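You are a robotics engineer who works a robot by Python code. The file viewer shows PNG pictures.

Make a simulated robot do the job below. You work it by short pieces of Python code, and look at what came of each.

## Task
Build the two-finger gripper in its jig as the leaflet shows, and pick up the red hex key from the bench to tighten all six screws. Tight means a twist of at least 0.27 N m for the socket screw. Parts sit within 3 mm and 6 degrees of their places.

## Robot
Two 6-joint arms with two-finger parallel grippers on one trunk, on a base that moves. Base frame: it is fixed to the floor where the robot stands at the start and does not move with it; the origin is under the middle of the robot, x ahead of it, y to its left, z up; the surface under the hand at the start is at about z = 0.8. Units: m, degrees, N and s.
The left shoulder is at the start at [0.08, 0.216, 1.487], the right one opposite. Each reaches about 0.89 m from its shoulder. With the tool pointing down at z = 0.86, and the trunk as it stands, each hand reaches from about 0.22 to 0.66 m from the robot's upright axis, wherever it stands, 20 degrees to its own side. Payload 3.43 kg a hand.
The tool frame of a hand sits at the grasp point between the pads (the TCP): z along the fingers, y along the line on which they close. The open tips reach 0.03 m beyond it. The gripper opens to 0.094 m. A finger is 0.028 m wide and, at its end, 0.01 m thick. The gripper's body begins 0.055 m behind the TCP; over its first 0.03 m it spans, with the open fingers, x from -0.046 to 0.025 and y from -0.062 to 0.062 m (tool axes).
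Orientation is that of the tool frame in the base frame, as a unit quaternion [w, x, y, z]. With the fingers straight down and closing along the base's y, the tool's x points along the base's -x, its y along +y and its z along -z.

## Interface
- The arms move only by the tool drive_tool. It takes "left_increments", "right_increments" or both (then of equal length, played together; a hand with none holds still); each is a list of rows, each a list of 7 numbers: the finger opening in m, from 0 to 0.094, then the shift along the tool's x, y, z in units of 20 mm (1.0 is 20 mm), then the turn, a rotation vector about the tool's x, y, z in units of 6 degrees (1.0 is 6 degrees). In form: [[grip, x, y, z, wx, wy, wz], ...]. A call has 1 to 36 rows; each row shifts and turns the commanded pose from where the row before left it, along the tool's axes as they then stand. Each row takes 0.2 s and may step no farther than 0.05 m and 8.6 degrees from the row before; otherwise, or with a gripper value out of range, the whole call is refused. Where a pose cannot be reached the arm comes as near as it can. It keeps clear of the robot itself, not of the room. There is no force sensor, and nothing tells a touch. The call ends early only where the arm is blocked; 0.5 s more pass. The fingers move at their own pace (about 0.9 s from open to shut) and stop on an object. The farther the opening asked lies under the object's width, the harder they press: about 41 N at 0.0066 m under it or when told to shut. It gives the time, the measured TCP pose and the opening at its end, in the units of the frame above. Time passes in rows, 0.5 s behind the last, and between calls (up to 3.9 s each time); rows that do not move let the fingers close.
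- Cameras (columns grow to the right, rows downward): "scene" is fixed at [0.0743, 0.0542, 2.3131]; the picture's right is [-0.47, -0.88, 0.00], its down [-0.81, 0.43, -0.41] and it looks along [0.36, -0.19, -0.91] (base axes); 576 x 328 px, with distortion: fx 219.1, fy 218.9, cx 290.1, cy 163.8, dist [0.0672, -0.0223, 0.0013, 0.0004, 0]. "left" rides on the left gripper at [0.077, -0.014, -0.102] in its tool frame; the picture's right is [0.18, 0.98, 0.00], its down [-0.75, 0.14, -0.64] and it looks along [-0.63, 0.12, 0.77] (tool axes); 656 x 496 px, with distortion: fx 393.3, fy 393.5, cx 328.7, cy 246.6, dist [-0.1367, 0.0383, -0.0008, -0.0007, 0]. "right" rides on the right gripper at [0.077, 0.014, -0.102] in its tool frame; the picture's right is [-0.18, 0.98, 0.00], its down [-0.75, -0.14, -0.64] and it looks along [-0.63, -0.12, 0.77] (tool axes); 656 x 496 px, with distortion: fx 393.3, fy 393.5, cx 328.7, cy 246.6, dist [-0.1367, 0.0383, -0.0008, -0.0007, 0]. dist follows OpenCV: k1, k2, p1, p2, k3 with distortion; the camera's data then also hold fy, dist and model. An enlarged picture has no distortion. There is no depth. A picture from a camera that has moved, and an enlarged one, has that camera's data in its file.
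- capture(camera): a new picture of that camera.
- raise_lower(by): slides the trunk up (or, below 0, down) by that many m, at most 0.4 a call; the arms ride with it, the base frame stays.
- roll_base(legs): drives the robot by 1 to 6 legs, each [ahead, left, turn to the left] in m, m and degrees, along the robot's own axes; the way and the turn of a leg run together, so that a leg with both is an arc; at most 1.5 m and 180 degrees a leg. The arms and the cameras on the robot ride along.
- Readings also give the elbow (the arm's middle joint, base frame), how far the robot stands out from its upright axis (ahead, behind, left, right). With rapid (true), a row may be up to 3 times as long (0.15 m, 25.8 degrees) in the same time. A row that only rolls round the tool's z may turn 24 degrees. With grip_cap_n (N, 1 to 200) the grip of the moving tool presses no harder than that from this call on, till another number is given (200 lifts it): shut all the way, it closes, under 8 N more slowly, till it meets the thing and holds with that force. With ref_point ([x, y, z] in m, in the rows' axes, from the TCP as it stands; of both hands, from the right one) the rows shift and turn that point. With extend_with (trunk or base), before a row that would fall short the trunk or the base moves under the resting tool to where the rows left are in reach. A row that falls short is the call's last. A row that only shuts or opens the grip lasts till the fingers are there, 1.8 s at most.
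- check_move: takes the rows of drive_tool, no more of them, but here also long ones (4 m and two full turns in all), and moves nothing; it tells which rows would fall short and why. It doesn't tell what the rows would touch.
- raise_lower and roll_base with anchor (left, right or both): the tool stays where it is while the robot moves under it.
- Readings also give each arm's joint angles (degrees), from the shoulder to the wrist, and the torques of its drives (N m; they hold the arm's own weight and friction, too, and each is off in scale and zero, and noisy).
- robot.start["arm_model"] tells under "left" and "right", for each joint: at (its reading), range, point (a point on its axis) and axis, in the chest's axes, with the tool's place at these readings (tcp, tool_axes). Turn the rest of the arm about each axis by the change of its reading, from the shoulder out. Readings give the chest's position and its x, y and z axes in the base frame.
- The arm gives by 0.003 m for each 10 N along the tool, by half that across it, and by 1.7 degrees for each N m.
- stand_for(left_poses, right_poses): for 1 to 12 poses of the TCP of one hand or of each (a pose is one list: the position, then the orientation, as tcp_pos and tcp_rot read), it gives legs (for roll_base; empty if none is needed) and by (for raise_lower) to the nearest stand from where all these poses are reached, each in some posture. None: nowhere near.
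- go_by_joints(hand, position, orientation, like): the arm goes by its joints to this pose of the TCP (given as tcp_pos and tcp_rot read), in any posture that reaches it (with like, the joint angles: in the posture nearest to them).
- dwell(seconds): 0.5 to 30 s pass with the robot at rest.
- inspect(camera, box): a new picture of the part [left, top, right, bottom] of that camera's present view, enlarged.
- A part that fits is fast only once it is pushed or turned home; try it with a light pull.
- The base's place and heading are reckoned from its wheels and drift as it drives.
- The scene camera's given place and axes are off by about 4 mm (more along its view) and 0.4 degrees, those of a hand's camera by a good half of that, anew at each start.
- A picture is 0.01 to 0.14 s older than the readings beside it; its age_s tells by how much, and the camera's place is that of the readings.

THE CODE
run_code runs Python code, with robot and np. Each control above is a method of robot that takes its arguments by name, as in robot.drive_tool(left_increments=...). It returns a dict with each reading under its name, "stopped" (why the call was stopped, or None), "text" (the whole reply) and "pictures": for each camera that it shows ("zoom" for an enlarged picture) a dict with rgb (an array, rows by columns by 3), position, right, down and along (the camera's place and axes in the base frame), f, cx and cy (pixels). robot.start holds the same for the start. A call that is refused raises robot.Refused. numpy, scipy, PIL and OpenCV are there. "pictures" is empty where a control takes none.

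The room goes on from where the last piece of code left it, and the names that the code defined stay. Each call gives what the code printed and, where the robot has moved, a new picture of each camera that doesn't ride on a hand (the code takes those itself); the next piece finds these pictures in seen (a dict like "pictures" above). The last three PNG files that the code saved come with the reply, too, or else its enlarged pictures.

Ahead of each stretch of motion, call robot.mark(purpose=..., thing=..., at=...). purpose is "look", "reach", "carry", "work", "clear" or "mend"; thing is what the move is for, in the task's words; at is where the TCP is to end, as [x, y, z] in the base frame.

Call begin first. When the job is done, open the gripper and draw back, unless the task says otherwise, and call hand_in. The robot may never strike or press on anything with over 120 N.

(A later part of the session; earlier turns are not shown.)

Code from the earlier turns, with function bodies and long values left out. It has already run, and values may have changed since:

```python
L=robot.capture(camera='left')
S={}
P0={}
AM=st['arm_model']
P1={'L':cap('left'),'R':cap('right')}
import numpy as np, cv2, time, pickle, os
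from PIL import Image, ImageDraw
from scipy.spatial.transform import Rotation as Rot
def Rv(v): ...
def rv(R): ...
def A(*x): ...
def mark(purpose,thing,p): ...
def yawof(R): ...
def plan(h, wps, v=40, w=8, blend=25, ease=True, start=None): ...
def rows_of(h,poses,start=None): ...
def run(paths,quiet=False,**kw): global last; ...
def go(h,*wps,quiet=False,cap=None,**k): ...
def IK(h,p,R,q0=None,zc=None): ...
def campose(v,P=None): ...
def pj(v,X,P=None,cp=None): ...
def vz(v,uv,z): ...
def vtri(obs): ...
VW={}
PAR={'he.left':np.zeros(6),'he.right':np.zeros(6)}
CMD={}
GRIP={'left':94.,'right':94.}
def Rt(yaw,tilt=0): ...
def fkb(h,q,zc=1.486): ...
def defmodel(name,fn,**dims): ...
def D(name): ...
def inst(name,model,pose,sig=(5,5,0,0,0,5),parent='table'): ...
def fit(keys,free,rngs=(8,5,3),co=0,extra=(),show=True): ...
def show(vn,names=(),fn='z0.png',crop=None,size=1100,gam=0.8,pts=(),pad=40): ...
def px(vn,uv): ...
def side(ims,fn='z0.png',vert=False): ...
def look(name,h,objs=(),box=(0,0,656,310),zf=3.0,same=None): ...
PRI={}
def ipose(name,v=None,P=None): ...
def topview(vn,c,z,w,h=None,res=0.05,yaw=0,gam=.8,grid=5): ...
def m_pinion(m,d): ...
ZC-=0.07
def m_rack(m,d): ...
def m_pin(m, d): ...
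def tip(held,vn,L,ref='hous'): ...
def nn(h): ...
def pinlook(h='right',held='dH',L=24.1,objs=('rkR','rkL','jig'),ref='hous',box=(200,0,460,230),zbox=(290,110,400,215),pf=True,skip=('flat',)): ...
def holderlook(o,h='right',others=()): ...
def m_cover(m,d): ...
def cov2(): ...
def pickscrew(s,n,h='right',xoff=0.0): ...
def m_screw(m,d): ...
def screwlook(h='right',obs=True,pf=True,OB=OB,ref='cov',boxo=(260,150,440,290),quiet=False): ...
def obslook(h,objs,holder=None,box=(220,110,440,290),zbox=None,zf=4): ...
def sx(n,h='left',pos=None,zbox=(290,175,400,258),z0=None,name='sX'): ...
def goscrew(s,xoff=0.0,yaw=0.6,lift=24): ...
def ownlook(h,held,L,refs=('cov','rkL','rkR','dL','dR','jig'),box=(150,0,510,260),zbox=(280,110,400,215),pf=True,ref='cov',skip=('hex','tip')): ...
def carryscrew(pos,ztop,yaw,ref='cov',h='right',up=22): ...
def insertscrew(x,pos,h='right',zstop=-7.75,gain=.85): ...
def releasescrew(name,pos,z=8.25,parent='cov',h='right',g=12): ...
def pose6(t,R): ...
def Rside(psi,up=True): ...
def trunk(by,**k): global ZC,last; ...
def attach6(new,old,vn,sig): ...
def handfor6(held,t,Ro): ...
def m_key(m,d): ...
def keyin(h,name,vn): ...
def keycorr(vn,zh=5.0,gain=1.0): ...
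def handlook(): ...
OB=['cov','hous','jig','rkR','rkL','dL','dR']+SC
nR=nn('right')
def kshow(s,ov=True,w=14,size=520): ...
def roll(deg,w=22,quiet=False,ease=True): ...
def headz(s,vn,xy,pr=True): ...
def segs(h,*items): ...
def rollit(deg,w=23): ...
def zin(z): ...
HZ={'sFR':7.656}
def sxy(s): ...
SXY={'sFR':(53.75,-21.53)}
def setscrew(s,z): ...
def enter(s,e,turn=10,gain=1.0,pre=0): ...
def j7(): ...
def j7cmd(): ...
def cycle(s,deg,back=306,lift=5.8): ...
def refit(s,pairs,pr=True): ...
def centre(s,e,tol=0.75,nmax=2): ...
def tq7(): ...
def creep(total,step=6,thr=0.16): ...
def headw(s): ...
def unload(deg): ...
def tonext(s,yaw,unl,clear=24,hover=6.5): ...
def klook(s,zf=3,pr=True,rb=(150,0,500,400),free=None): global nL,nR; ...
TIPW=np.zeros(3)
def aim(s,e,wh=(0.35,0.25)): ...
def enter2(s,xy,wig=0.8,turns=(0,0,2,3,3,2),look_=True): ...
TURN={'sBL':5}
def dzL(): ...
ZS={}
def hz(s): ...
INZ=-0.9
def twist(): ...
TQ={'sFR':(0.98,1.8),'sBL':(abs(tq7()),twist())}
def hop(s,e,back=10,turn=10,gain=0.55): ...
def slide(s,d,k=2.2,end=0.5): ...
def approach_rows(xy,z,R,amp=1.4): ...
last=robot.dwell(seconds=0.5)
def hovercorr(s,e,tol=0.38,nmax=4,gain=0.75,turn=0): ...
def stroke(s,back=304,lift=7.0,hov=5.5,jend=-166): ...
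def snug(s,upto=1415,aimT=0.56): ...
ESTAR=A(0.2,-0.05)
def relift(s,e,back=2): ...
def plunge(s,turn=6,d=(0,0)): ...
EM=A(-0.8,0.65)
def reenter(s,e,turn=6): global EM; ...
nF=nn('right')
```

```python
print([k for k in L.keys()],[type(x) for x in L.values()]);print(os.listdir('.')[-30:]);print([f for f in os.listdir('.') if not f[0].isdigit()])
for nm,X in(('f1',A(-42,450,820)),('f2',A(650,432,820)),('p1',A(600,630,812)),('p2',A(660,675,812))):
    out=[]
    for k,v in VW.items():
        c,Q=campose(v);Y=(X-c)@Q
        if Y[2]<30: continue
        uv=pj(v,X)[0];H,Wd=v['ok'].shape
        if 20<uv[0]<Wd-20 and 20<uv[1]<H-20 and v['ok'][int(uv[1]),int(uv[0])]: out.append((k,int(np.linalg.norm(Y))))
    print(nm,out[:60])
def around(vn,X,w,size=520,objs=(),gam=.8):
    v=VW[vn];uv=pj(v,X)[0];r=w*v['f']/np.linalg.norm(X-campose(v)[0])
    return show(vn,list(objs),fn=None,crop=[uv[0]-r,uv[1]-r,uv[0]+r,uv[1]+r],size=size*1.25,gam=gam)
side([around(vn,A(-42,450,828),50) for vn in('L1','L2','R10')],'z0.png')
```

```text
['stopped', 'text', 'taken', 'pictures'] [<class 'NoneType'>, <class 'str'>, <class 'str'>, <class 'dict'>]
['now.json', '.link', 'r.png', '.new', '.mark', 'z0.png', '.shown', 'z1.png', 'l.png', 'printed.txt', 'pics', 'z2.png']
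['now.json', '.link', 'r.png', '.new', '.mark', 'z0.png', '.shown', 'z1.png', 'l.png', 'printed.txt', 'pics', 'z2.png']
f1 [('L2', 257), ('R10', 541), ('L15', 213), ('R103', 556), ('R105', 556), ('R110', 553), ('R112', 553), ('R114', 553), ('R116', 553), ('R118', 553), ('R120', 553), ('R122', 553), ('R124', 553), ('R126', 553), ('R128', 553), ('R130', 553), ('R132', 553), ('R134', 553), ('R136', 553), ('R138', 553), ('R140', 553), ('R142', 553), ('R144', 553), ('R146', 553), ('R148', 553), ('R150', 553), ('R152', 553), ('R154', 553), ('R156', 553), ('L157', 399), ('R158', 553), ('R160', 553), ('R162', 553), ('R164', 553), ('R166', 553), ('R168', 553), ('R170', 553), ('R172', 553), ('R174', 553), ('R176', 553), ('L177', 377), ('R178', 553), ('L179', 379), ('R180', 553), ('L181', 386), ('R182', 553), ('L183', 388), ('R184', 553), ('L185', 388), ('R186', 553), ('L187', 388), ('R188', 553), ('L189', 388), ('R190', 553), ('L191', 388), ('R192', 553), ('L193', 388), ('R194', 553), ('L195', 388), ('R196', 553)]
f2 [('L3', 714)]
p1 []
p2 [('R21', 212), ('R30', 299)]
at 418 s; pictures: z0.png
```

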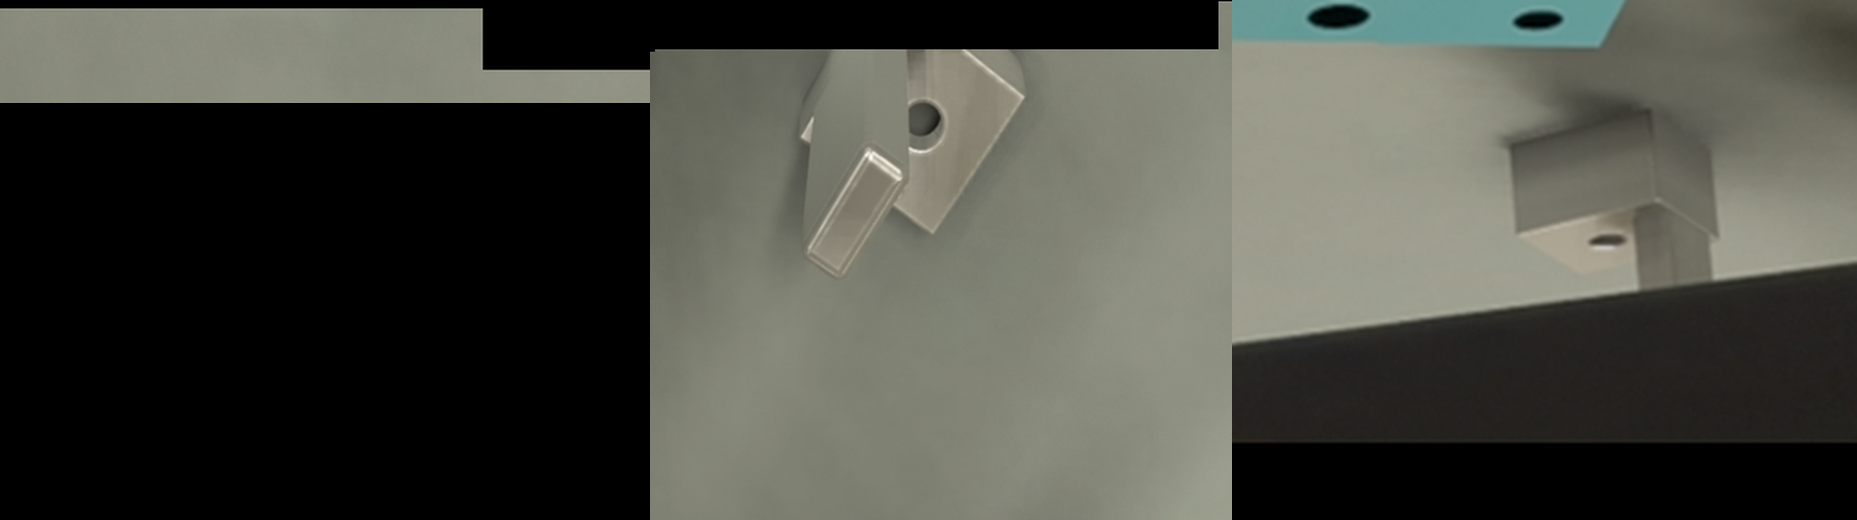

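```python
fs=sorted(os.listdir('pics'));print(len(fs),fs[:60])
print(sorted(os.listdir('/workdir/pics'))[:40])
for k,v in P0.items(): print(k,v['rgb'].shape if isinstance(v,dict) and 'rgb' in v else type(v))
for k,v in P1.items(): print(k,v['rgb'].shape if isinstance(v,dict) and 'rgb' in v else type(v))
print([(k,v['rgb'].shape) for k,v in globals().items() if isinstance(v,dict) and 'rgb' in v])
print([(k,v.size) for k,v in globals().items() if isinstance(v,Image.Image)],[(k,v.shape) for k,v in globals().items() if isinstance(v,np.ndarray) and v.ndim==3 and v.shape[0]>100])
```

```text
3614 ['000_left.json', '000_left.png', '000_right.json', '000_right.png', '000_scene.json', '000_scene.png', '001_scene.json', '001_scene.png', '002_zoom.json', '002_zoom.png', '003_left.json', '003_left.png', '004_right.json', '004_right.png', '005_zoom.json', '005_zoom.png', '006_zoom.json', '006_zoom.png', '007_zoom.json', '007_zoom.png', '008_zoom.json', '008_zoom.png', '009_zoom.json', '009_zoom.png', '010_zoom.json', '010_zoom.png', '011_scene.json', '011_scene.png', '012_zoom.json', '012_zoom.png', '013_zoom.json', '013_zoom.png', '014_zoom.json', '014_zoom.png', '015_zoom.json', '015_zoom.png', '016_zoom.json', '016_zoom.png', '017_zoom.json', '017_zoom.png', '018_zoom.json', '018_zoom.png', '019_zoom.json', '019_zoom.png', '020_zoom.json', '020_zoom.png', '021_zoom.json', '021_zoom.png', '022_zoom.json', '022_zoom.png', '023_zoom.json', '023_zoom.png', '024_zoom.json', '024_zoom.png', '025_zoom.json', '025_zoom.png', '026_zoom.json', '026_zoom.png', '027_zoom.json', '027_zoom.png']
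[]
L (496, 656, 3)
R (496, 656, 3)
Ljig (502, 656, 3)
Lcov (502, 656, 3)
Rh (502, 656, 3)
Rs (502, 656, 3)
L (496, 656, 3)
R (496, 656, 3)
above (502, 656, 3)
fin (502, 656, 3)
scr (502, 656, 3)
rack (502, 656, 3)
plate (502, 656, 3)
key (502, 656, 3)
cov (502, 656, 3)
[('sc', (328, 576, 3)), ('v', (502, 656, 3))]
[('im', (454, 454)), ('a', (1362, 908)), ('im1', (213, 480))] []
at 418 s; pictures: none, as the robot has not moved
```

```python
fs=sorted([f for f in os.listdir('pics') if f.endswith('png')],key=lambda f:int(f.split('_')[0]))[:60]
a=Image.new('RGB',(2000,900));d=ImageDraw.Draw(a)
for i,f in enumerate(fs):
    a.paste(Image.open('pics/'+f).convert('RGB').resize((200,150)),(i%10*200,i//10*150));d.text((i%10*200+2,i//10*150+2),f[:-4],fill='red')
a.save('z0.png')
```

```text
at 418 s; pictures: z0.png
```

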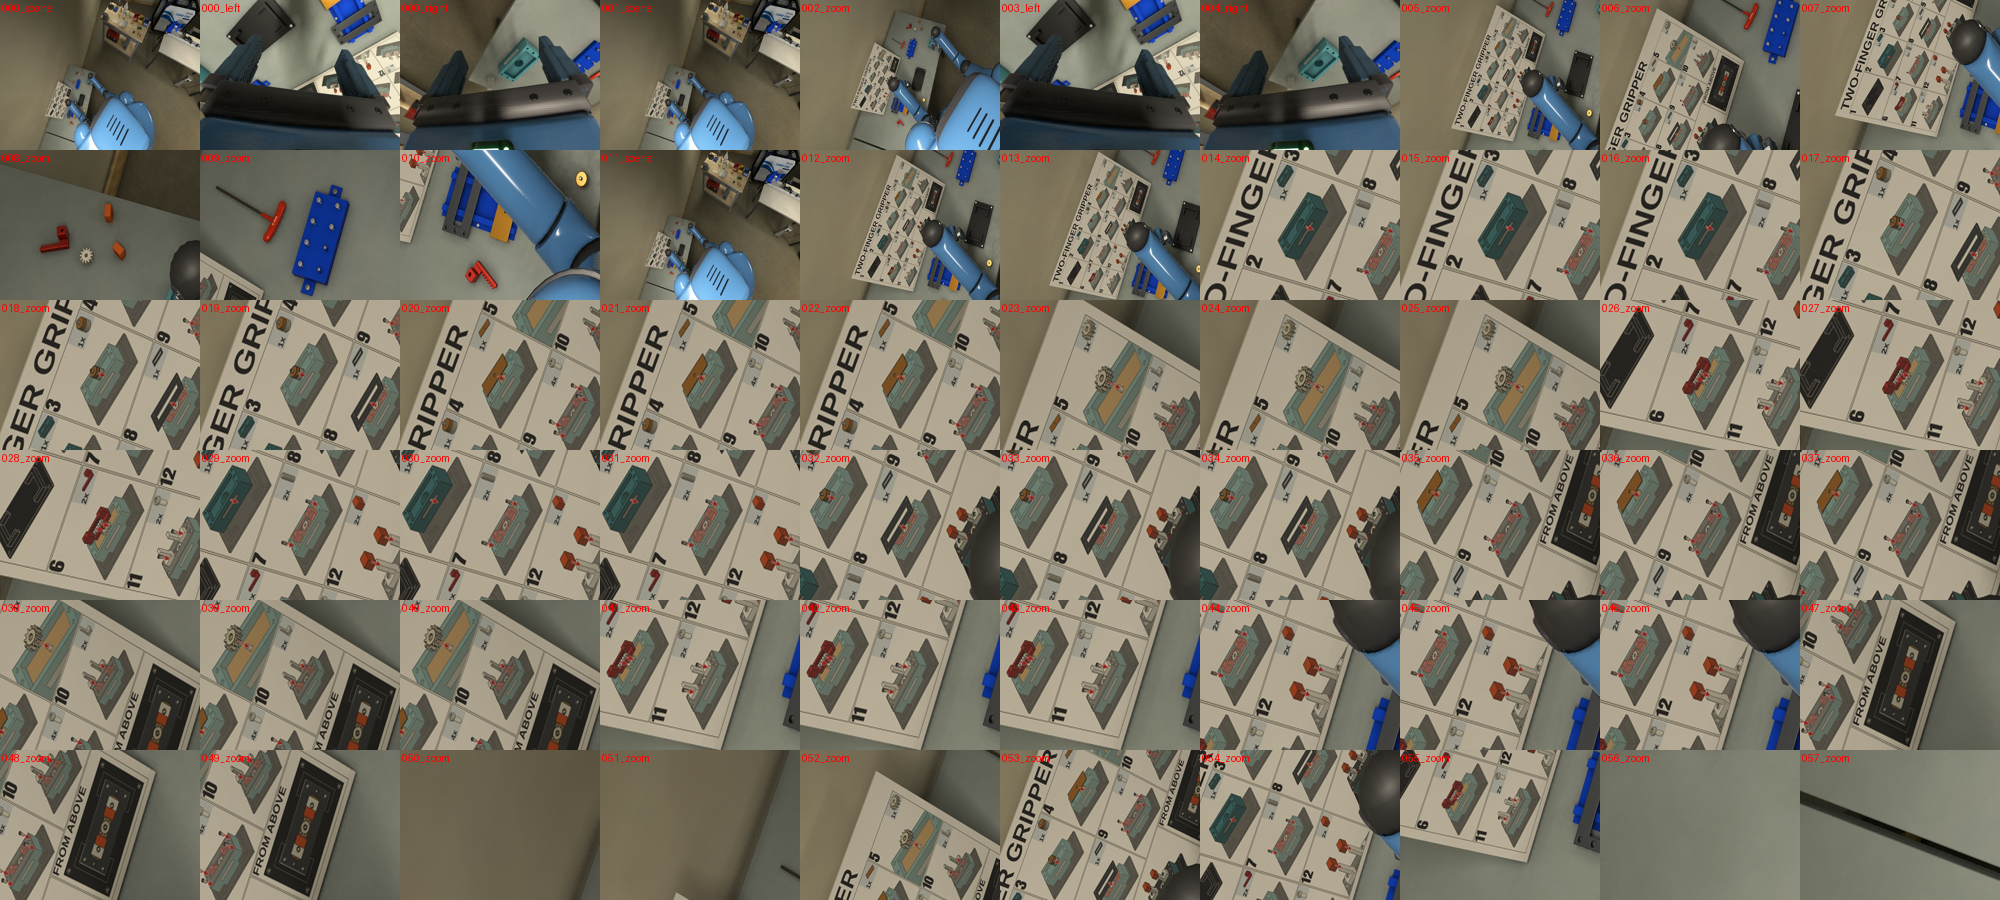

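```python
def avg(ns): return Image.fromarray(np.mean([np.array(Image.open(f'pics/{n:03d}_zoom.png').convert('RGB'),float) for n in ns],0).astype(np.uint8))
ims=[avg([38,39,40]).rotate(-65,Image.BICUBIC,center=(360,260)).crop((200,90,540,400)),avg([41,42,43]).rotate(-73,Image.BICUBIC,center=(330,240)).crop((150,70,510,400)),avg([44,45,46]).rotate(-70,Image.BICUBIC,center=(330,260)).crop((140,70,520,420)),avg([47,48,49]).rotate(-70,Image.BICUBIC,center=(340,230)).crop((120,70,560,380))]
ims=[i.resize((int(i.width*2.2),int(i.height*2.2)),Image.LANCZOS) for i in ims]
side(ims[:2],'z0.png');side(ims[2:],'z1.png')
side([Image.fromarray(P0['Rh']['rgb']),Image.fromarray(P1['fin']['rgb']),Image.fromarray(P0['R']['rgb'])],'z2.png')
```

```text
at 418 s; pictures: z0.png, z1.png, z2.png
```

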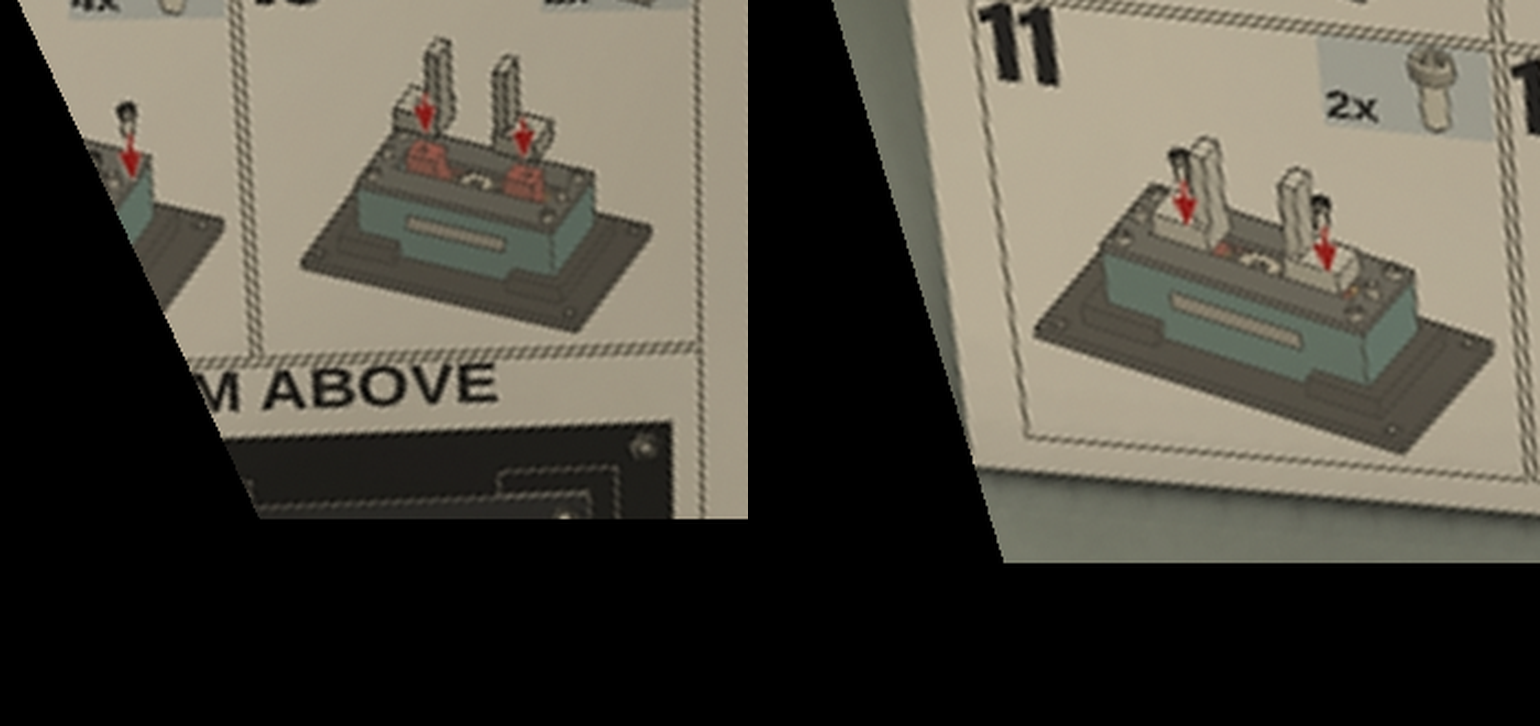

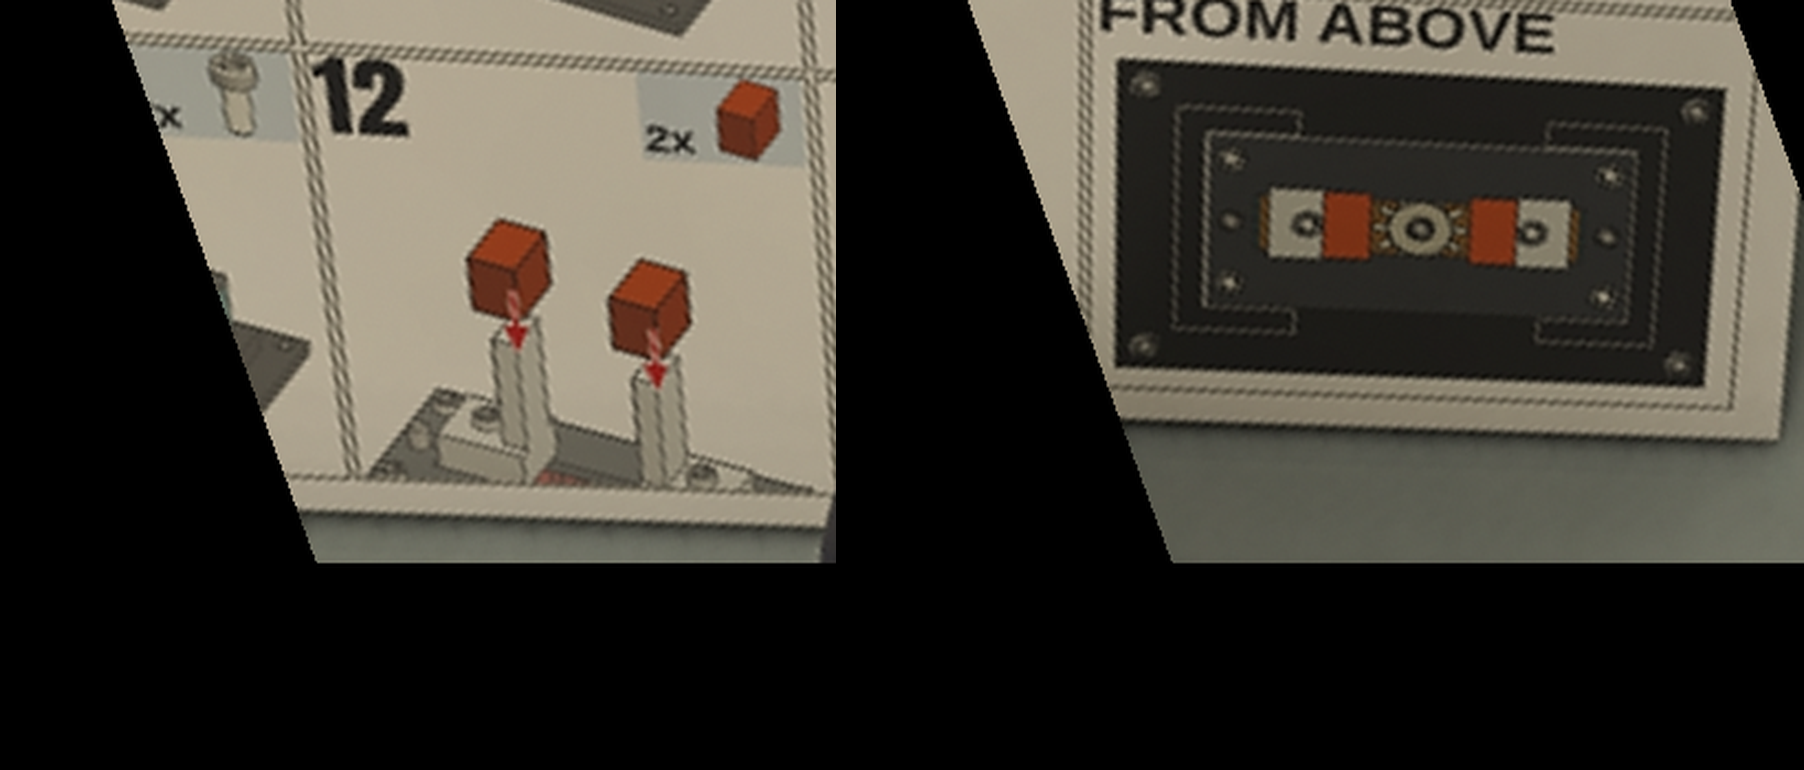

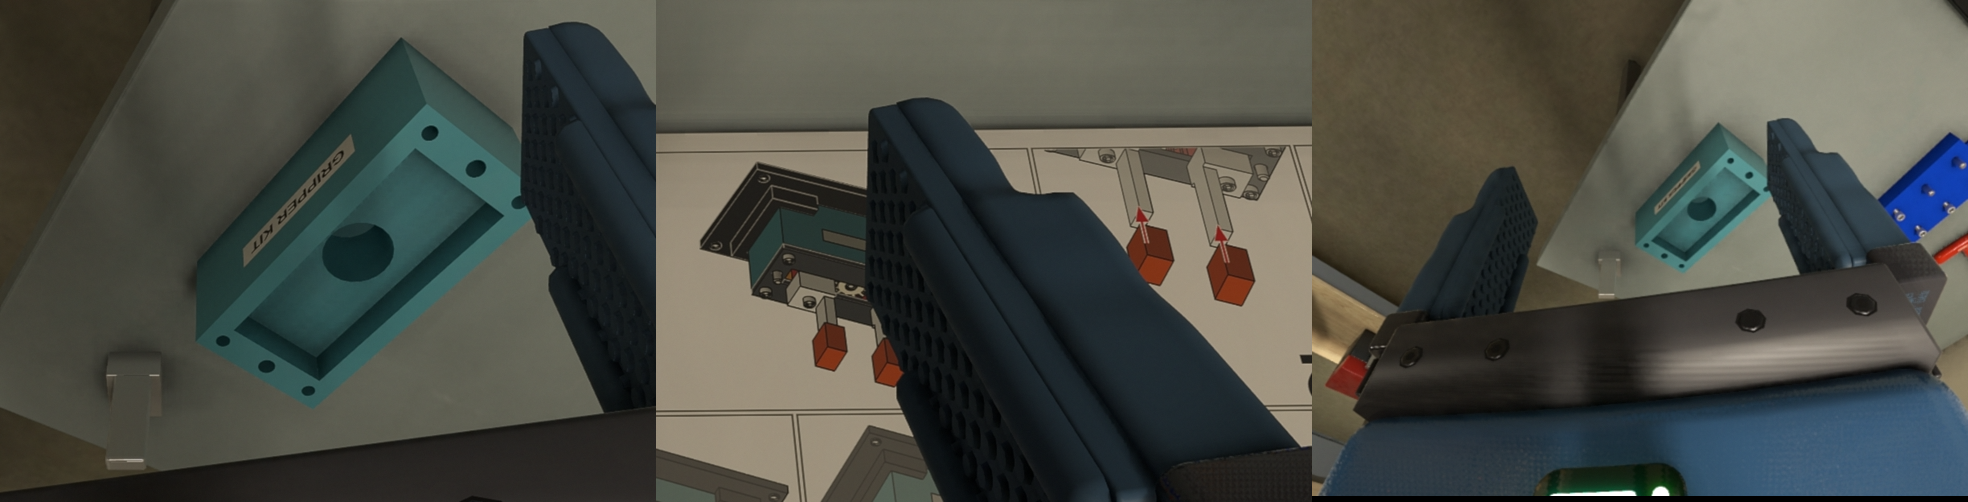

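```python
def m_finger(m,d):
    m.cur='foot';m.box(-d.xi,d.xo,-d.b,d.b,0,d.h,8,8,4)
    m.cur='up';m.box(-d.xi+d.x0,-d.xi+d.t,-d.w,d.w,d.h,d.H,3,6,8,bottom=False)
    m.cur='hole';m.circ(0,0,d.h,d.r,16)
defmodel('finger',m_finger,xi=(14.8,1),xo=(10.9,1),b=(11.7,1),h=(15.6,1),t=(7,1),x0=(0,.01),w=(8,1),H=(60,4),r=(3.2,.5))
side([topview('L2',(-42,450),815.8,70,70,res=0.12,grid=10),topview('L15',(-42,450),815.8,70,70,res=0.12,grid=10),topview('L177',(-42,450),815.8,70,70,res=0.12,grid=10)],'z0.png')
side([around(vn,A(-42,450,828),50) for vn in('L15','L177','R103')],'z1.png')
print(np.round(PAR['p.table'],2))
```

```text
[  0.     0.   800.21   0.03   0.05   0.  ]
at 418 s; pictures: z0.png, z1.png
```

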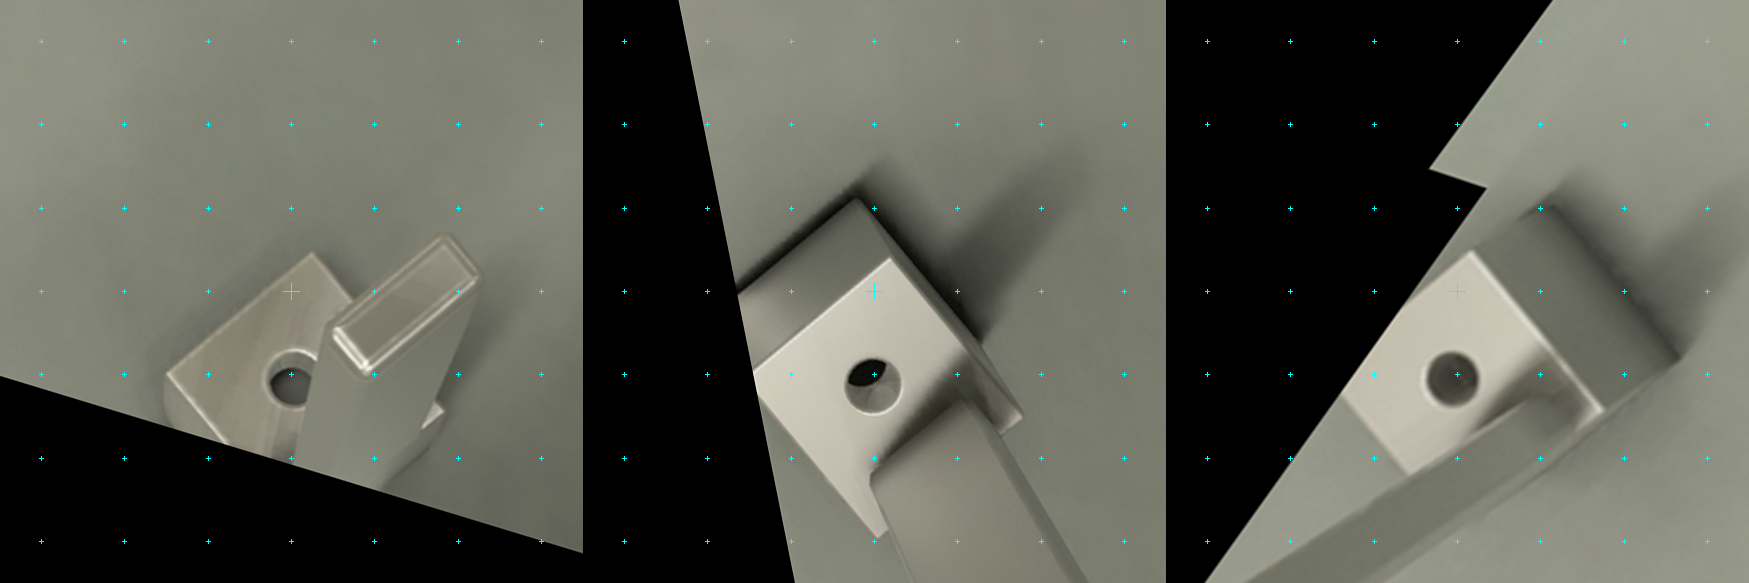

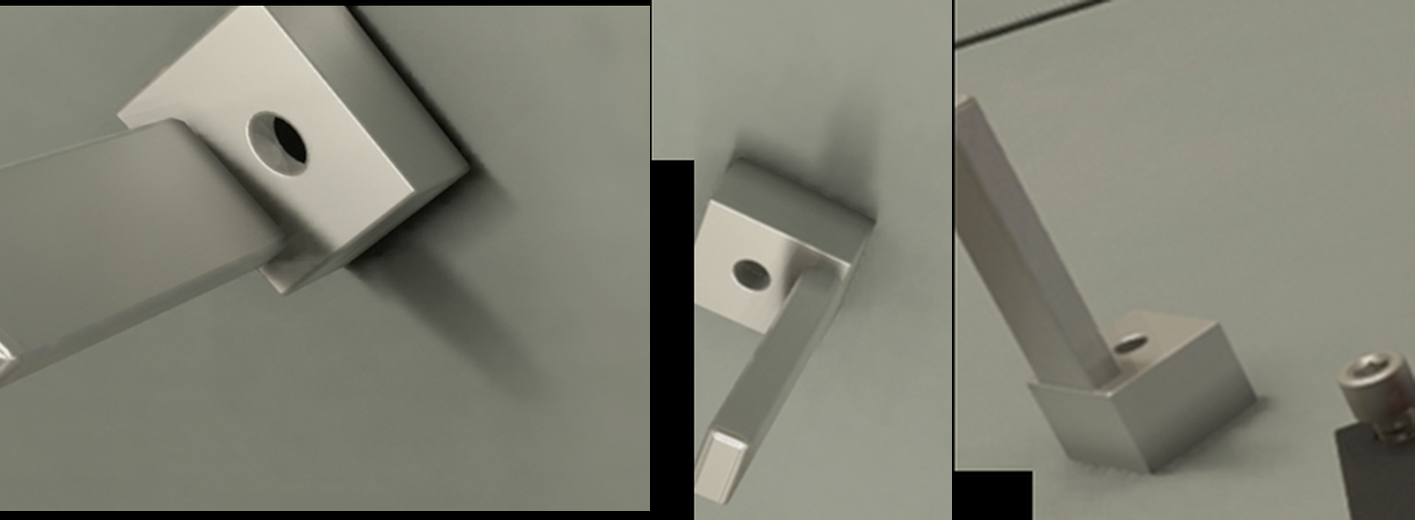

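```python
defmodel('finger',m_finger,xi=(14.5,1),xo=(10.1,1),b=(11.2,1),h=(15.6,1),t=(6.3,1),x0=(0,.01),w=(7.6,1),H=(60,6),r=(3.3,.5))
inst('f1','finger',(-42,439,0,0,0,130),sig=(3,3,0,0,0,4))
fit([(nF,o) for o in('cov','jig')],['d.'+nF],show=False)
vs=['L2','L15','L177','R103','R110',nF,'R10']
X,r=vtri([(VW['L2'],px('L2',(0,0))*0+pj(VW['L2'],vz(VW['L2'],pj(VW['L2'],A(-42+(405-291)*.12,450-(305-291)*.12,815.8))[0],815.8))[0]),(VW[nF],px(nF,(638,189)))]);print(X,r)
PAR['m.finger'][7]=PRI['m.finger'][0][7]=X[2]-800.4
fit([(v,'f1') for v in vs],['p.f1'],rngs=(8,5))
fit([(v,'f1') for v in vs],['p.f1','m.finger']+['d.'+v for v in('L2','L15','R103','R10')],rngs=(6,4,3,3))
side([around(vn,A(-40,437,830),42,objs=['f1'],size=480) for vn in('L2','L15',nF,'L177')],'z0.png')
```

```text
[-34.2565 430.7178 864.8693] [array([-0.5, -1. ]), array([ 0.5, -0.4])]
L2/f1 77/83 1.63; L15/f1 91/95 1.93; L177/f1 109/109 1.36; R103/f1 94/94 0.71; R110/f1 111/111 1.59; R269/f1 110/111 1.36; R10/f1 12/12 1.33
p.f1 [-42.16 439.29   0.     0.     0.   129.56] +- [0.02 0.02 0.   0.   0.   0.08]
L2/f1 77/84 0.61; L15/f1 84/92 0.43; L177/f1 107/107 0.57; R103/f1 94/94 0.42; R110/f1 112/113 0.64; R269/f1 111/113 0.49; R10/f1 13/13 1.06
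p.f1 [-43.13 439.07   0.     0.     0.   129.57] +- [0.07 0.05 0.   0.   0.   0.1 ]
m.finger {'xi': 14.52, 'xo': 10.56, 'b': 11.61, 'h': 14.45, 't': 6.13, 'x0': 0.0, 'w': 7.77, 'H': 64.37, 'r': 3.11} +- [0.06 0.06 0.02 0.04 0.05 0.01 0.03 0.05 0.03]
d.L2 [-0.47 -0.22 -0.11  0.01  0.05  0.03] +- [0.14 0.16 0.3  0.05 0.05 0.06]
d.L15 [-1.4  -0.14 -1.28  0.11  0.11 -0.05] +- [0.16 0.17 0.23 0.05 0.05 0.05]
d.R103 [ 0.45 -0.56  0.11 -0.07  0.05  0.25] +- [0.38 0.3  0.29 0.06 0.04 0.04]
d.R10 [-0.14 -0.75  1.18  0.27  0.28  0.25] +- [0.38 0.33 0.29 0.06 0.04 0.05]
at 418 s; pictures: z0.png
```

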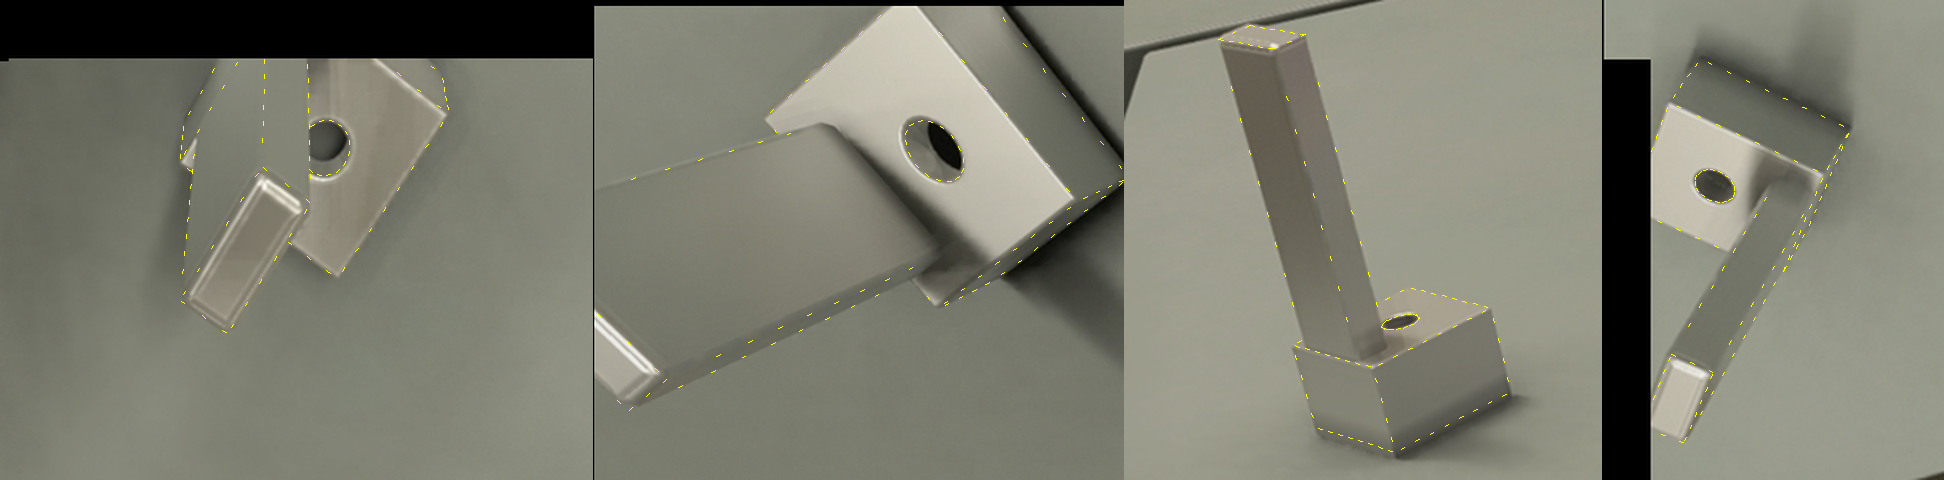

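```python
show(nF,[],fn=None,size=1200)
for nm,uv in(('seam corner',(578,197)),('seam',(880,127)),('front edge',(445,610)),('other edge',(0,320)),('plate',(160,197))): print(nm,np.round(vz(VW[nF],px(nF,uv),800)))
print(AM['left']['range'])
for yaw in(39.6,-140.4):
    for z,zc in((1010,1.506),(920,1.416),(850,1.416)):
        print(yaw,z,IK('right',A(-36,430.5,z),Rt(yaw),q0=[50,30,0,60,0,-90,0],zc=zc))
    print(' post',IK('right',A(174.5,516,935),Rt(yaw+50.6),q0=[50,30,0,60,0,-90,0],zc=1.416))
for p in(A(-220,290,1020),A(-230,300,1050),A(-260,400,1060),A(-260,400,1075)):
    print(p,IK('left',p,Rt(-100),q0=[50,4,0,104,0,-108,-60],zc=ZC))
print(last['text'])
sc=robot.inspect(camera='scene',box=[130,140,330,328])['pictures']['zoom'];Image.fromarray(sc['rgb']).resize((1100,int(1100*sc['rgb'].shape[0]/sc['rgb'].shape[1]))).save('z0.png')
```

```text
seam corner [-297.  362.  800.]
seam [-304.  504.  800.]
front edge [ 86. 366. 800.]
other edge [-301.   75.  800.]
plate [-483.   97.  800.]
[[-107.0, 107.0], [-66.0, 124.0], [0.0, 0.0], [2.0, 147.0], [-164.0, 164.0], [-115.0, 115.0], [-172.0, 172.0]]
39.6 1010 (array([-59.7,  34.5,   0. ,  59.8,   0. , -94.3, -59.1]), 0.0)
39.6 920 (array([-59.7,  34.5,   0. ,  59.8,   0. , -94.3, -59.1]), 0.0)
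39.6 850 (array([-59.8,  37.6,   0. ,  41.5,   0. , -79.1, -59.1]), 0.0)
 post (array([ -23.7,    5.4,    0. ,  101.6,   13.6, -101.5,  172. ]), 155.1)
-140.4 1010 (array([-59.7,  34.5,   0. ,  59.8,   0. , -94.3, 120.9]), 0.0)
-140.4 920 (array([-59.7,  34.5,   0. ,  59.8,   0. , -94.3, 120.9]), 0.0)
-140.4 850 (array([-59.7,  37.5,   0. ,  41.5,   0. , -79.1, 120.9]), 0.0)
 post (array([ -38.3,   10.5,    0. ,   99.4,    0. , -109.9,   48.9]), 0.0)
[-220.  290. 1020.] (array([  55.4,   -5.7,    0. ,  117.3,   -0. , -111.7,  -76.1]), 0.0)
[-230.  300. 1050.] (array([  54.5,   -3.2,    0. ,  119.9,   -0. , -115. ,  -75.2]), 5.9)
[-260.  400. 1060.] (array([  43.2,    9.2,    0. ,  107.1,   -0. , -115. ,  -64. ]), 4.9)
[-260.  400. 1075.] (array([  43.2,    8.8,    0. ,  109.7,   -0. , -115. ,  -64. ]), 12.6)
t: 418.5
left_tcp_pos: [0.5426, 0.2377, 1.008]
left_tcp_rot: [0.001, 0.624, 0.782, 0.0]
left_gripper_width: 0.0157
left_joint angles: [-37.1, 10.2, 0.0, 96.6, 0.1, -106.7, -99.3]
left_joint torques: [-0.43, 11.73, 0.42, 5.99, 0.37, -0.33, -0.63]
left_elbow: [0.2531, 0.1178, 1.1572]
right_tcp_pos: [0.6131, 0.1258, 0.92]
right_tcp_rot: [0.658, -0.264, -0.655, -0.262]
right_gripper_width: 0.0802
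right_joint angles: [31.2, -0.3, 0.0, 52.6, 78.6, -104.5, 51.0]
right_joint torques: [-0.52, 8.22, -0.65, 2.03, 1.01, -0.9, -0.06]
right_elbow: [0.5565, -0.1237, 1.144]
left joints allow a turn about the tool's z of: [70.0, -270.0]
trunk travel left (down, up): [-0.838, 0.002]
robot x, y, heading: [0.3032, -0.0991, 59.3]
stands out: [0.48, 0.392, 0.348, 0.402]
chest position: [0.3015, -0.0973, 1.5064]
chest axes: [[0.5119, 0.8591, -0.0003], [-0.8591, 0.5119, 0.0001], [0.0002, 0.0002, 1.0]]
at 418 s; pictures: z0.png
```

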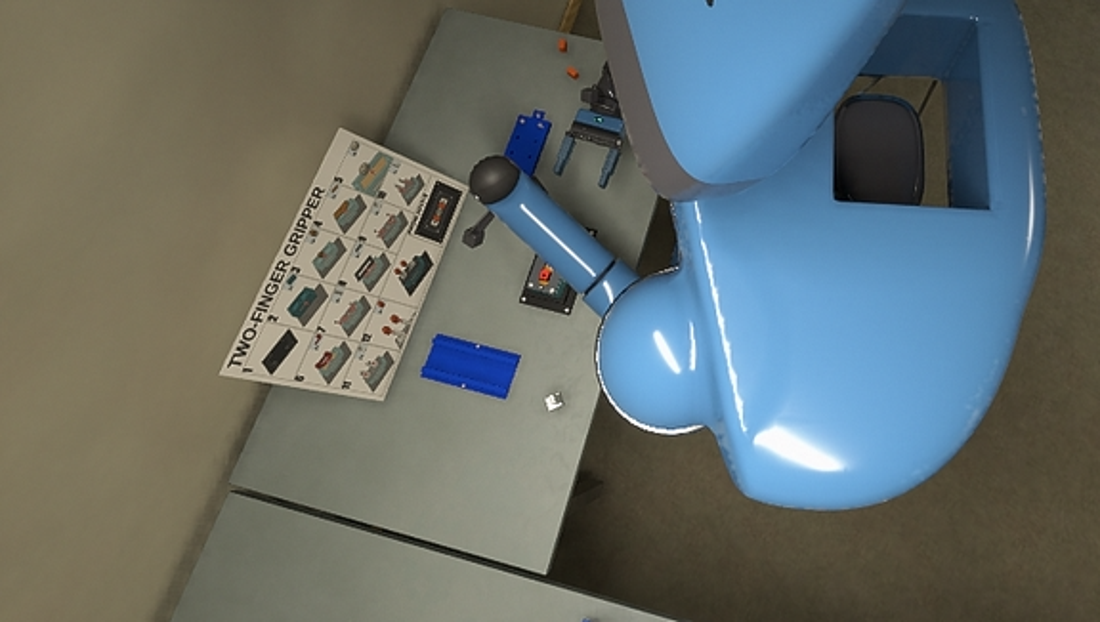

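```python
def ikpath(h,ps,zc=None,q=None,every=1):
    q=np.array(last[h+'_joint angles']) if q is None else q;Q=[];worst=0
    for p,R,g in ps[::every]:
        q,r=IK(h,p,R,q0=q,zc=zc or ZC);Q.append(q);worst=max(worst,r)
    Q=np.array(Q);print(h,len(ps),'worst',worst,'min',Q.min(0),'max',Q.max(0),'maxstep',np.abs(np.diff(Q,axis=0)).max(0).round(0) if len(Q)>1 else '');return Q
p0=CMD['left'][0].copy();PARKL=A(-215,285,1022)
psL=segs('left',unload(6),dict(p=p0+A(0,0,8),n=2,ease=False),
  dict(wps=[dict(p=p0+A(-8,0,30),turn=[0,0,8],v=16),dict(p=A(30,515,1034),turn=[0,0,45]),dict(p=A(-140,415,1028),turn=[0,0,40]),dict(p=PARKL,turn=[0,0,30])]))
ikpath('left',psL)
def fingrasp(n,yaw,z):
    t,R=ipose(n);d=D('finger');return t+R@A(-d.xi+d.t/2+.1,0,z),Rt(yaw)
pg,Rg=fingrasp('f1',-140.4,66);print(pg)
Rm=Rv(rv(Rg@CMD['right'][1].T)*.45)@CMD['right'][1]
psR=plan('right',[dict(p=A(270,490,985),R=Rm,g=60),dict(p=A(pg[0],pg[1],1003),R=Rg,g=40)])
psR=[(CMD['right'][0],CMD['right'][1],GRIP['right'])]*7+psR
Q=ikpath('right',psR)
n=max(len(psL),len(psR));print([int(np.linalg.norm((psL[min(i,len(psL)-1)][0]-psR[min(i,len(psR)-1)][0])[:2])) for i in range(n)])
print([int((p[0]+30*p[1][:,2])[2]) for p in psR],[int(p[0][0]) for p in psR])
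pad=lambda ps:ps+[ps[-1]]*(n-len(ps))
print(robot.check_move(left_increments=rows_of('left',pad(psL)),right_increments=rows_of('right',pad(psR)))['text'])
```

```text
left 21 worst 0 min [ -37.3   -6.8    0.    96.2   -0.  -113.8  -94.3] max [  55.9   10.5    0.   119.2   -0.  -106.4  -64.4] maxstep [7. 2. 0. 3. 0. 2. 4.]
[-35.8458 430.2917 866.4323]
right 23 worst 0 min [ -59.8  -12.6    0.    52.3    0.  -104.5   50.8] max [ 31.2  34.5   0.  106.1  78.4 -83.7 120.9] maxstep [10.  8.  0. 11.  8.  4.  8.]
[130, 130, 130, 132, 139, 160, 193, 224, 247, 266, 284, 300, 315, 324, 325, 322, 315, 306, 301, 289, 266, 241, 230]
[920, 920, 920, 920, 920, 920, 920, 922, 928, 935, 943, 951, 959, 964, 965, 965, 966, 966, 967, 969, 970, 972, 973] [375, 375, 375, 375, 375, 375, 375, 369, 356, 337, 319, 301, 283, 257, 224, 187, 150, 113, 76, 39, 2, -23, -35]
right hand would fall short: row 22, 23 (row 22: the arm would meet the robot's body; short by 0.018 m and 3.0 degrees; no clear posture reaches the last pose from here; it does with the base -0.1 m ahead and 0.0 to the left and the trunk moved by -0.15; with extend_with the robot looks for a place from which the rows are in reach)
at 418 s; pictures: scene
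```

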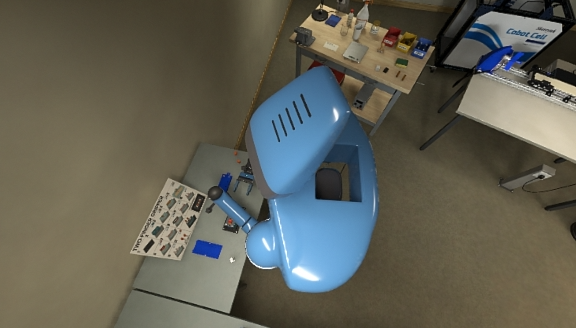

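```python
def leanR(yaw,lean):
    ax=A(-np.sin(np.radians(yaw)),np.cos(np.radians(yaw)),0);return Rv(ax*lean)@Rt(yaw)
def fingrasp(n,yaw,lean,z=52,back=14):
    t,R=ipose(n);d=D('finger');Rh=leanR(yaw,lean);return t+R@A(-d.xi+d.t/2+.1,0,z)-back*Rh[:,2],Rh
pg,Rg=fingrasp('f1',39.6,20);print(pg,Rg[:,2])
for zc in(1.506,1.476,1.456,1.436): print(zc,IK('right',pg,Rg,q0=[-50,30,0,60,0,-90,-60],zc=zc),IK('right',A(216,511,950),leanR(-90,20),q0=[-40,10,0,90,0,-90,40],zc=zc))
Rm=Rv(rv(Rg@CMD['right'][1].T)*.5)@CMD['right'][1];print(np.linalg.norm(rv(Rg@CMD['right'][1].T)))
psR=plan('right',[dict(p=A(250,495,985),R=Rm,g=60),dict(p=pg+A(0,0,110),R=Rg,g=36)])
psR=[(CMD['right'][0],CMD['right'][1],GRIP['right'])]*7+psR
Q=ikpath('right',psR)
ps2=psR+[(pg+A(0,0,z),Rg,36) for z in(90,70,50)]
n=len(ps2)
print(robot.check_move(left_increments=rows_of('left',pad(psL)),right_increments=rows_of('right',ps2))['text'])
print([int(np.linalg.norm((psL[min(i,len(psL)-1)][0]-psR[min(i,len(psR)-1)][0])[:2])) for i in range(len(psR))])
print([int((p[0]+30*p[1][:,2])[2]) for p in psR],[int(p[0][0]) for p in psR])
print([np.round(p[0]+p[1]@A(77,14,-102)).astype(int).tolist() for p in psR[7:]])
```

```text
[-32.1676 433.35   865.588 ] [-0.2635 -0.218  -0.9397]
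1.506 (array([-52.7,  43.4,   0. ,  12.5,  24. , -49.6, -80.8]), 2.0) (array([-43.4,  -3.5,   0. , 100.2, -16.2, -84.9,  53.9]), 0.0)
1.476 (array([-52.7,  33.6,   0. ,  37.8,  20.3, -64.5, -73.9]), 0.0) (array([-43.4,  -3.3,   0. , 105.4, -16.1, -90.1,  52.4]), 0.0)
1.456 (array([-52.7,  31.1,   0. ,  46. ,  19.5, -69.9, -71.8]), 0.0) (array([-43.4,  -2.9,   0. , 108.6, -16.1, -93.5,  51.4]), 0.0)
1.436 (array([-52.7,  29.6,   0. ,  52.4,  19. , -74.4, -70.1]), 0.0) (array([-43.4,  -2.3,   0. , 111.6, -16.2, -97. ,  50.4]), 0.0)
156.49540776696753
right 29 worst 138.2 min [ -65.8  -26.2    0.    52.3   45.9 -104.5   50.8] max [ 31.2  24.8   0.  110.  164.   79.7 172. ] maxstep [15. 16.  0. 12. 71. 78. 68.]
right hand would fall short: row 18, 19, 20, 21, 22, 23, 24, 25, 26, 27, 28, 29, 31 (row 18: joint 6 at its end (1 is at the shoulder); short by 0.015 m and 7.0 degrees; no clear posture reaches the last pose from here; it does with the base -0.1 m ahead and 0.0 to the left and the trunk moved by -0.3; it does with the tool turned by [21.0, 21.0, -7.0] degrees about the base axes; with extend_with the robot looks for a place from which the rows are in reach)
[130, 130, 130, 132, 139, 160, 193, 226, 253, 277, 301, 322, 344, 366, 390, 412, 430, 442, 448, 443, 426, 398, 370, 343, 316, 289, 262, 243, 235]
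[920, 920, 920, 920, 920, 920, 920, 921, 925, 930, 935, 939, 944, 948, 952, 957, 961, 964, 963, 960, 958, 955, 953, 951, 950, 949, 948, 947, 947] [375, 375, 375, 375, 375, 375, 375, 370, 361, 349, 337, 324, 312, 299, 287, 274, 262, 245, 221, 193, 165, 137, 109, 81, 53, 25, -2, -22, -32]
[[473, 511, 1000], [462, 511, 1006], [448, 512, 1015], [433, 513, 1024], [419, 514, 1032], [405, 516, 1040], [390, 519, 1048], [376, 521, 1055], [363, 524, 1062], [349, 526, 1068], [332, 528, 1073], [307, 526, 1073], [279, 523, 1071], [250, 520, 1069], [223, 517, 1066], [195, 513, 1063], [168, 510, 1060], [141, 506, 1056], [114, 501, 1053], [87, 496, 1049], [68, 493, 1046], [59, 491, 1045]]
at 418 s; pictures: scene
```

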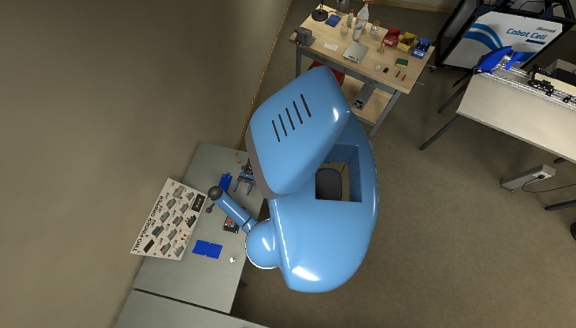

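```python
def jplan(h,pe,Re,q0,g=None,bump=(0,0,0),v=40,w=8,start=None,qs=None,zc=None,pw=1.0):
    p0,R0,g0=start or (CMD[h][0],CMD[h][1],GRIP[h]);zc=zc or ZC;g=g0 if g is None else g
    qa,ra=IK(h,p0,R0,q0=qs,zc=zc);qb,rb=IK(h,pe,Re,q0=q0,zc=zc);assert ra<1 and rb<1,(ra,rb,qa,qb)
    ts=np.linspace(0,1,121);F_=[fkb(h,qa+(qb-qa)*t,zc) for t in ts]
    dp0,dp1=p0-F_[0][0],pe-F_[-1][0];dr0,dr1=rv(R0@F_[0][1].T),rv(Re@F_[-1][1].T)
    Ps=[f[0]+dp0*(1-t)+dp1*t+A(*bump)*np.sin(np.pi*t**pw) for f,t in zip(F_,ts)];Rs=[Rv(dr0*(1-t)+dr1*t)@f[1] for f,t in zip(F_,ts)]
    C_=np.r_[0,np.cumsum([max(np.linalg.norm(Ps[i+1]-Ps[i])/v,np.linalg.norm(rv(Rs[i+1]@Rs[i].T))/w,1e-6) for i in range(120)])]
    N=int(np.ceil(C_[-1]+2));wts=np.ones(N);wts[0]=wts[-1]=.33;wts[1]=wts[-2]=.72;s=np.minimum(np.cumsum(wts)/wts.sum()*C_[-1],C_[-1])
    from scipy.spatial.transform import Slerp
    sl=Slerp(C_,Rot.from_matrix(np.array(Rs)));Ps=np.array(Ps)
    out=[(A(*[np.interp(c,C_,Ps[:,k]) for k in range(3)]),sl(c).as_matrix(),g0+(g-g0)*c/C_[-1]) for c in s];out[-1]=(A(*pe),Re,g)
    return out
psR=jplan('right',pg+A(0,0,110),Rg,[-52,30,0,60,19,-80,-70],g=36,bump=(0,-20,25),pw=.7)
print([np.round(p[0]).astype(int).tolist() for p in psR])
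psR=[(CMD['right'][0],CMD['right'][1],GRIP['right'])]*6+psR
Q=ikpath('right',psR)
ps2=psR+[(pg+A(0,0,z),Rg,36) for z in(80,45)]
n=len(ps2)
print(robot.check_move(left_increments=rows_of('left',pad(psL)),right_increments=rows_of('right',ps2))['text'])
print([int(np.linalg.norm((psL[min(i,len(psL)-1)][0]-psR[min(i,len(psR)-1)][0])[:2])) for i in range(len(psR))])
```

```text
[[371, 498, 923], [364, 496, 925], [352, 495, 926], [341, 495, 927], [330, 495, 927], [318, 495, 927], [306, 496, 927], [294, 497, 926], [282, 498, 926], [269, 499, 925], [255, 500, 925], [242, 501, 925], [227, 502, 925], [213, 502, 925], [197, 503, 926], [182, 502, 927], [166, 501, 928], [149, 500, 930], [132, 498, 932], [115, 495, 934], [97, 491, 938], [79, 486, 941], [61, 481, 945], [43, 474, 950], [24, 466, 955], [6, 456, 961], [-13, 446, 968], [-26, 437, 973], [-32, 433, 976]]
right 35 worst 0 min [ -52.7   -1.4    0.    52.3   18.4 -104.6  -67.4] max [ 31.2  28.    0.   69.   78.4 -82.4  50.8] maxstep [4. 1. 0. 3. 2. 1. 5.]
Traceback (most recent call last):
  File "code172", line 19, in <module>
    print(robot.check_move(left_increments=rows_of('left',pad(psL)),right_increments=rows_of('right',ps2))['text'])
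          ~~~~~~~~~~~~~~~~^^^^^^^^^^^^^^^^^^^^^^^^^^^^^^^^^^^^^^^^^^^^^^^^^^^^^^^^^^^^^^^^^^^^^^^^^^^^^^^^
Refused: the rows must be a list of 1 to 36 entries
at 418 s; pictures: none, as the robot has not moved
```

```python
psR=jplan('right',pg+A(0,0,110),Rg,[-52,30,0,60,19,-80,-70],g=36,bump=(0,-10,60),pw=.6,w=11)
print([np.round(p[0]).astype(int).tolist() for p in psR])
psR=[(CMD['right'][0],CMD['right'][1],GRIP['right'])]*7+psR
Q=ikpath('right',psR)
ps2=psR+[(pg+A(0,0,z),Rg,36) for z in(80,45)]
n=len(ps2)
print(robot.check_move(left_increments=rows_of('left',pad(psL)),right_increments=rows_of('right',ps2))['text'])
print([int(np.linalg.norm((psL[min(i,len(psL)-1)][0]-psR[min(i,len(psR)-1)][0])[:2])) for i in range(len(psR))])
```

```text
[[372, 499, 932], [361, 498, 946], [346, 500, 956], [331, 502, 960], [315, 504, 962], [299, 506, 962], [282, 508, 961], [264, 510, 959], [246, 511, 957], [226, 512, 955], [206, 512, 954], [185, 512, 952], [164, 510, 951], [141, 507, 951], [118, 502, 951], [94, 496, 953], [69, 488, 955], [44, 478, 958], [19, 466, 963], [-6, 451, 968], [-24, 439, 973], [-32, 433, 976]]
right 29 worst 0 min [ -52.7   -3.6    0.    52.3   18.4 -105.4  -67.4] max [ 31.2  28.    0.   76.   78.5 -82.4  52.8] maxstep [5. 2. 0. 7. 3. 2. 7.]
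every row is in reach
[130, 130, 130, 132, 139, 160, 193, 227, 252, 274, 294, 313, 331, 350, 369, 387, 400, 412, 425, 429, 419, 397, 373, 349, 323, 295, 267, 245, 235]
at 418 s; pictures: scene
```

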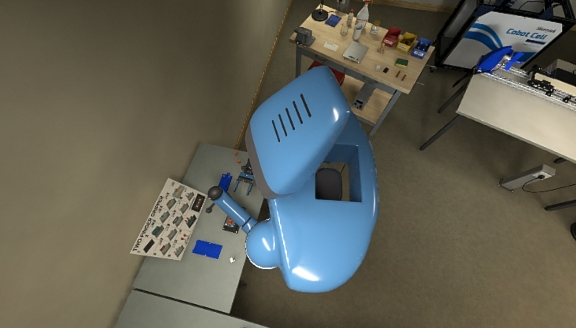

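```python
mark('reach','the silver finger at the left of the bench',psR[-1][0])
run({'left':psL,'right':psR},rapid=True)
nF=nn('right');look(nF,'right',['f1'],box=(150,30,520,330),zf=3)
fit([(nF,'f1')],['d.'+nF],rngs=(10,6,4),co=20)
show(nF,['f1'],fn='z0.png',size=900,pad=120)
```

```text
l t=425.6 cmd [-215.  285. 1022.] yaw -87.8 d [-1.5  4.  -0.9] dr [-0.2  -0.17 -0.37] g 15.6 q [55.7, -6.1, 0.0, 118.0, 0.0, -112.1, -64.6] tq [0.15, 7.02, 0.14, 7.0, -0.06, -0.08, 0.03] chest 1506
r t=425.6 cmd [-32.2 433.4 975.6] yaw 39.6 d [0.9 0.1 2.2] dr [-0.34 -0.24  0.23] g 36.5 q [-52.7, 28.1, 0.0, 62.4, 18.5, -82.9, -67.4] tq [-0.36, 19.58, -1.22, 4.84, 0.36, 0.1, -0.02] chest 1506
R270/f1 18/18 1.18
d.R270 [-1.05 -1.82  2.11 -0.23 -0.15  0.17] +- [0.2  0.16 0.31 0.06 0.06 0.06]
at 426 s; pictures: scene, z0.png
```

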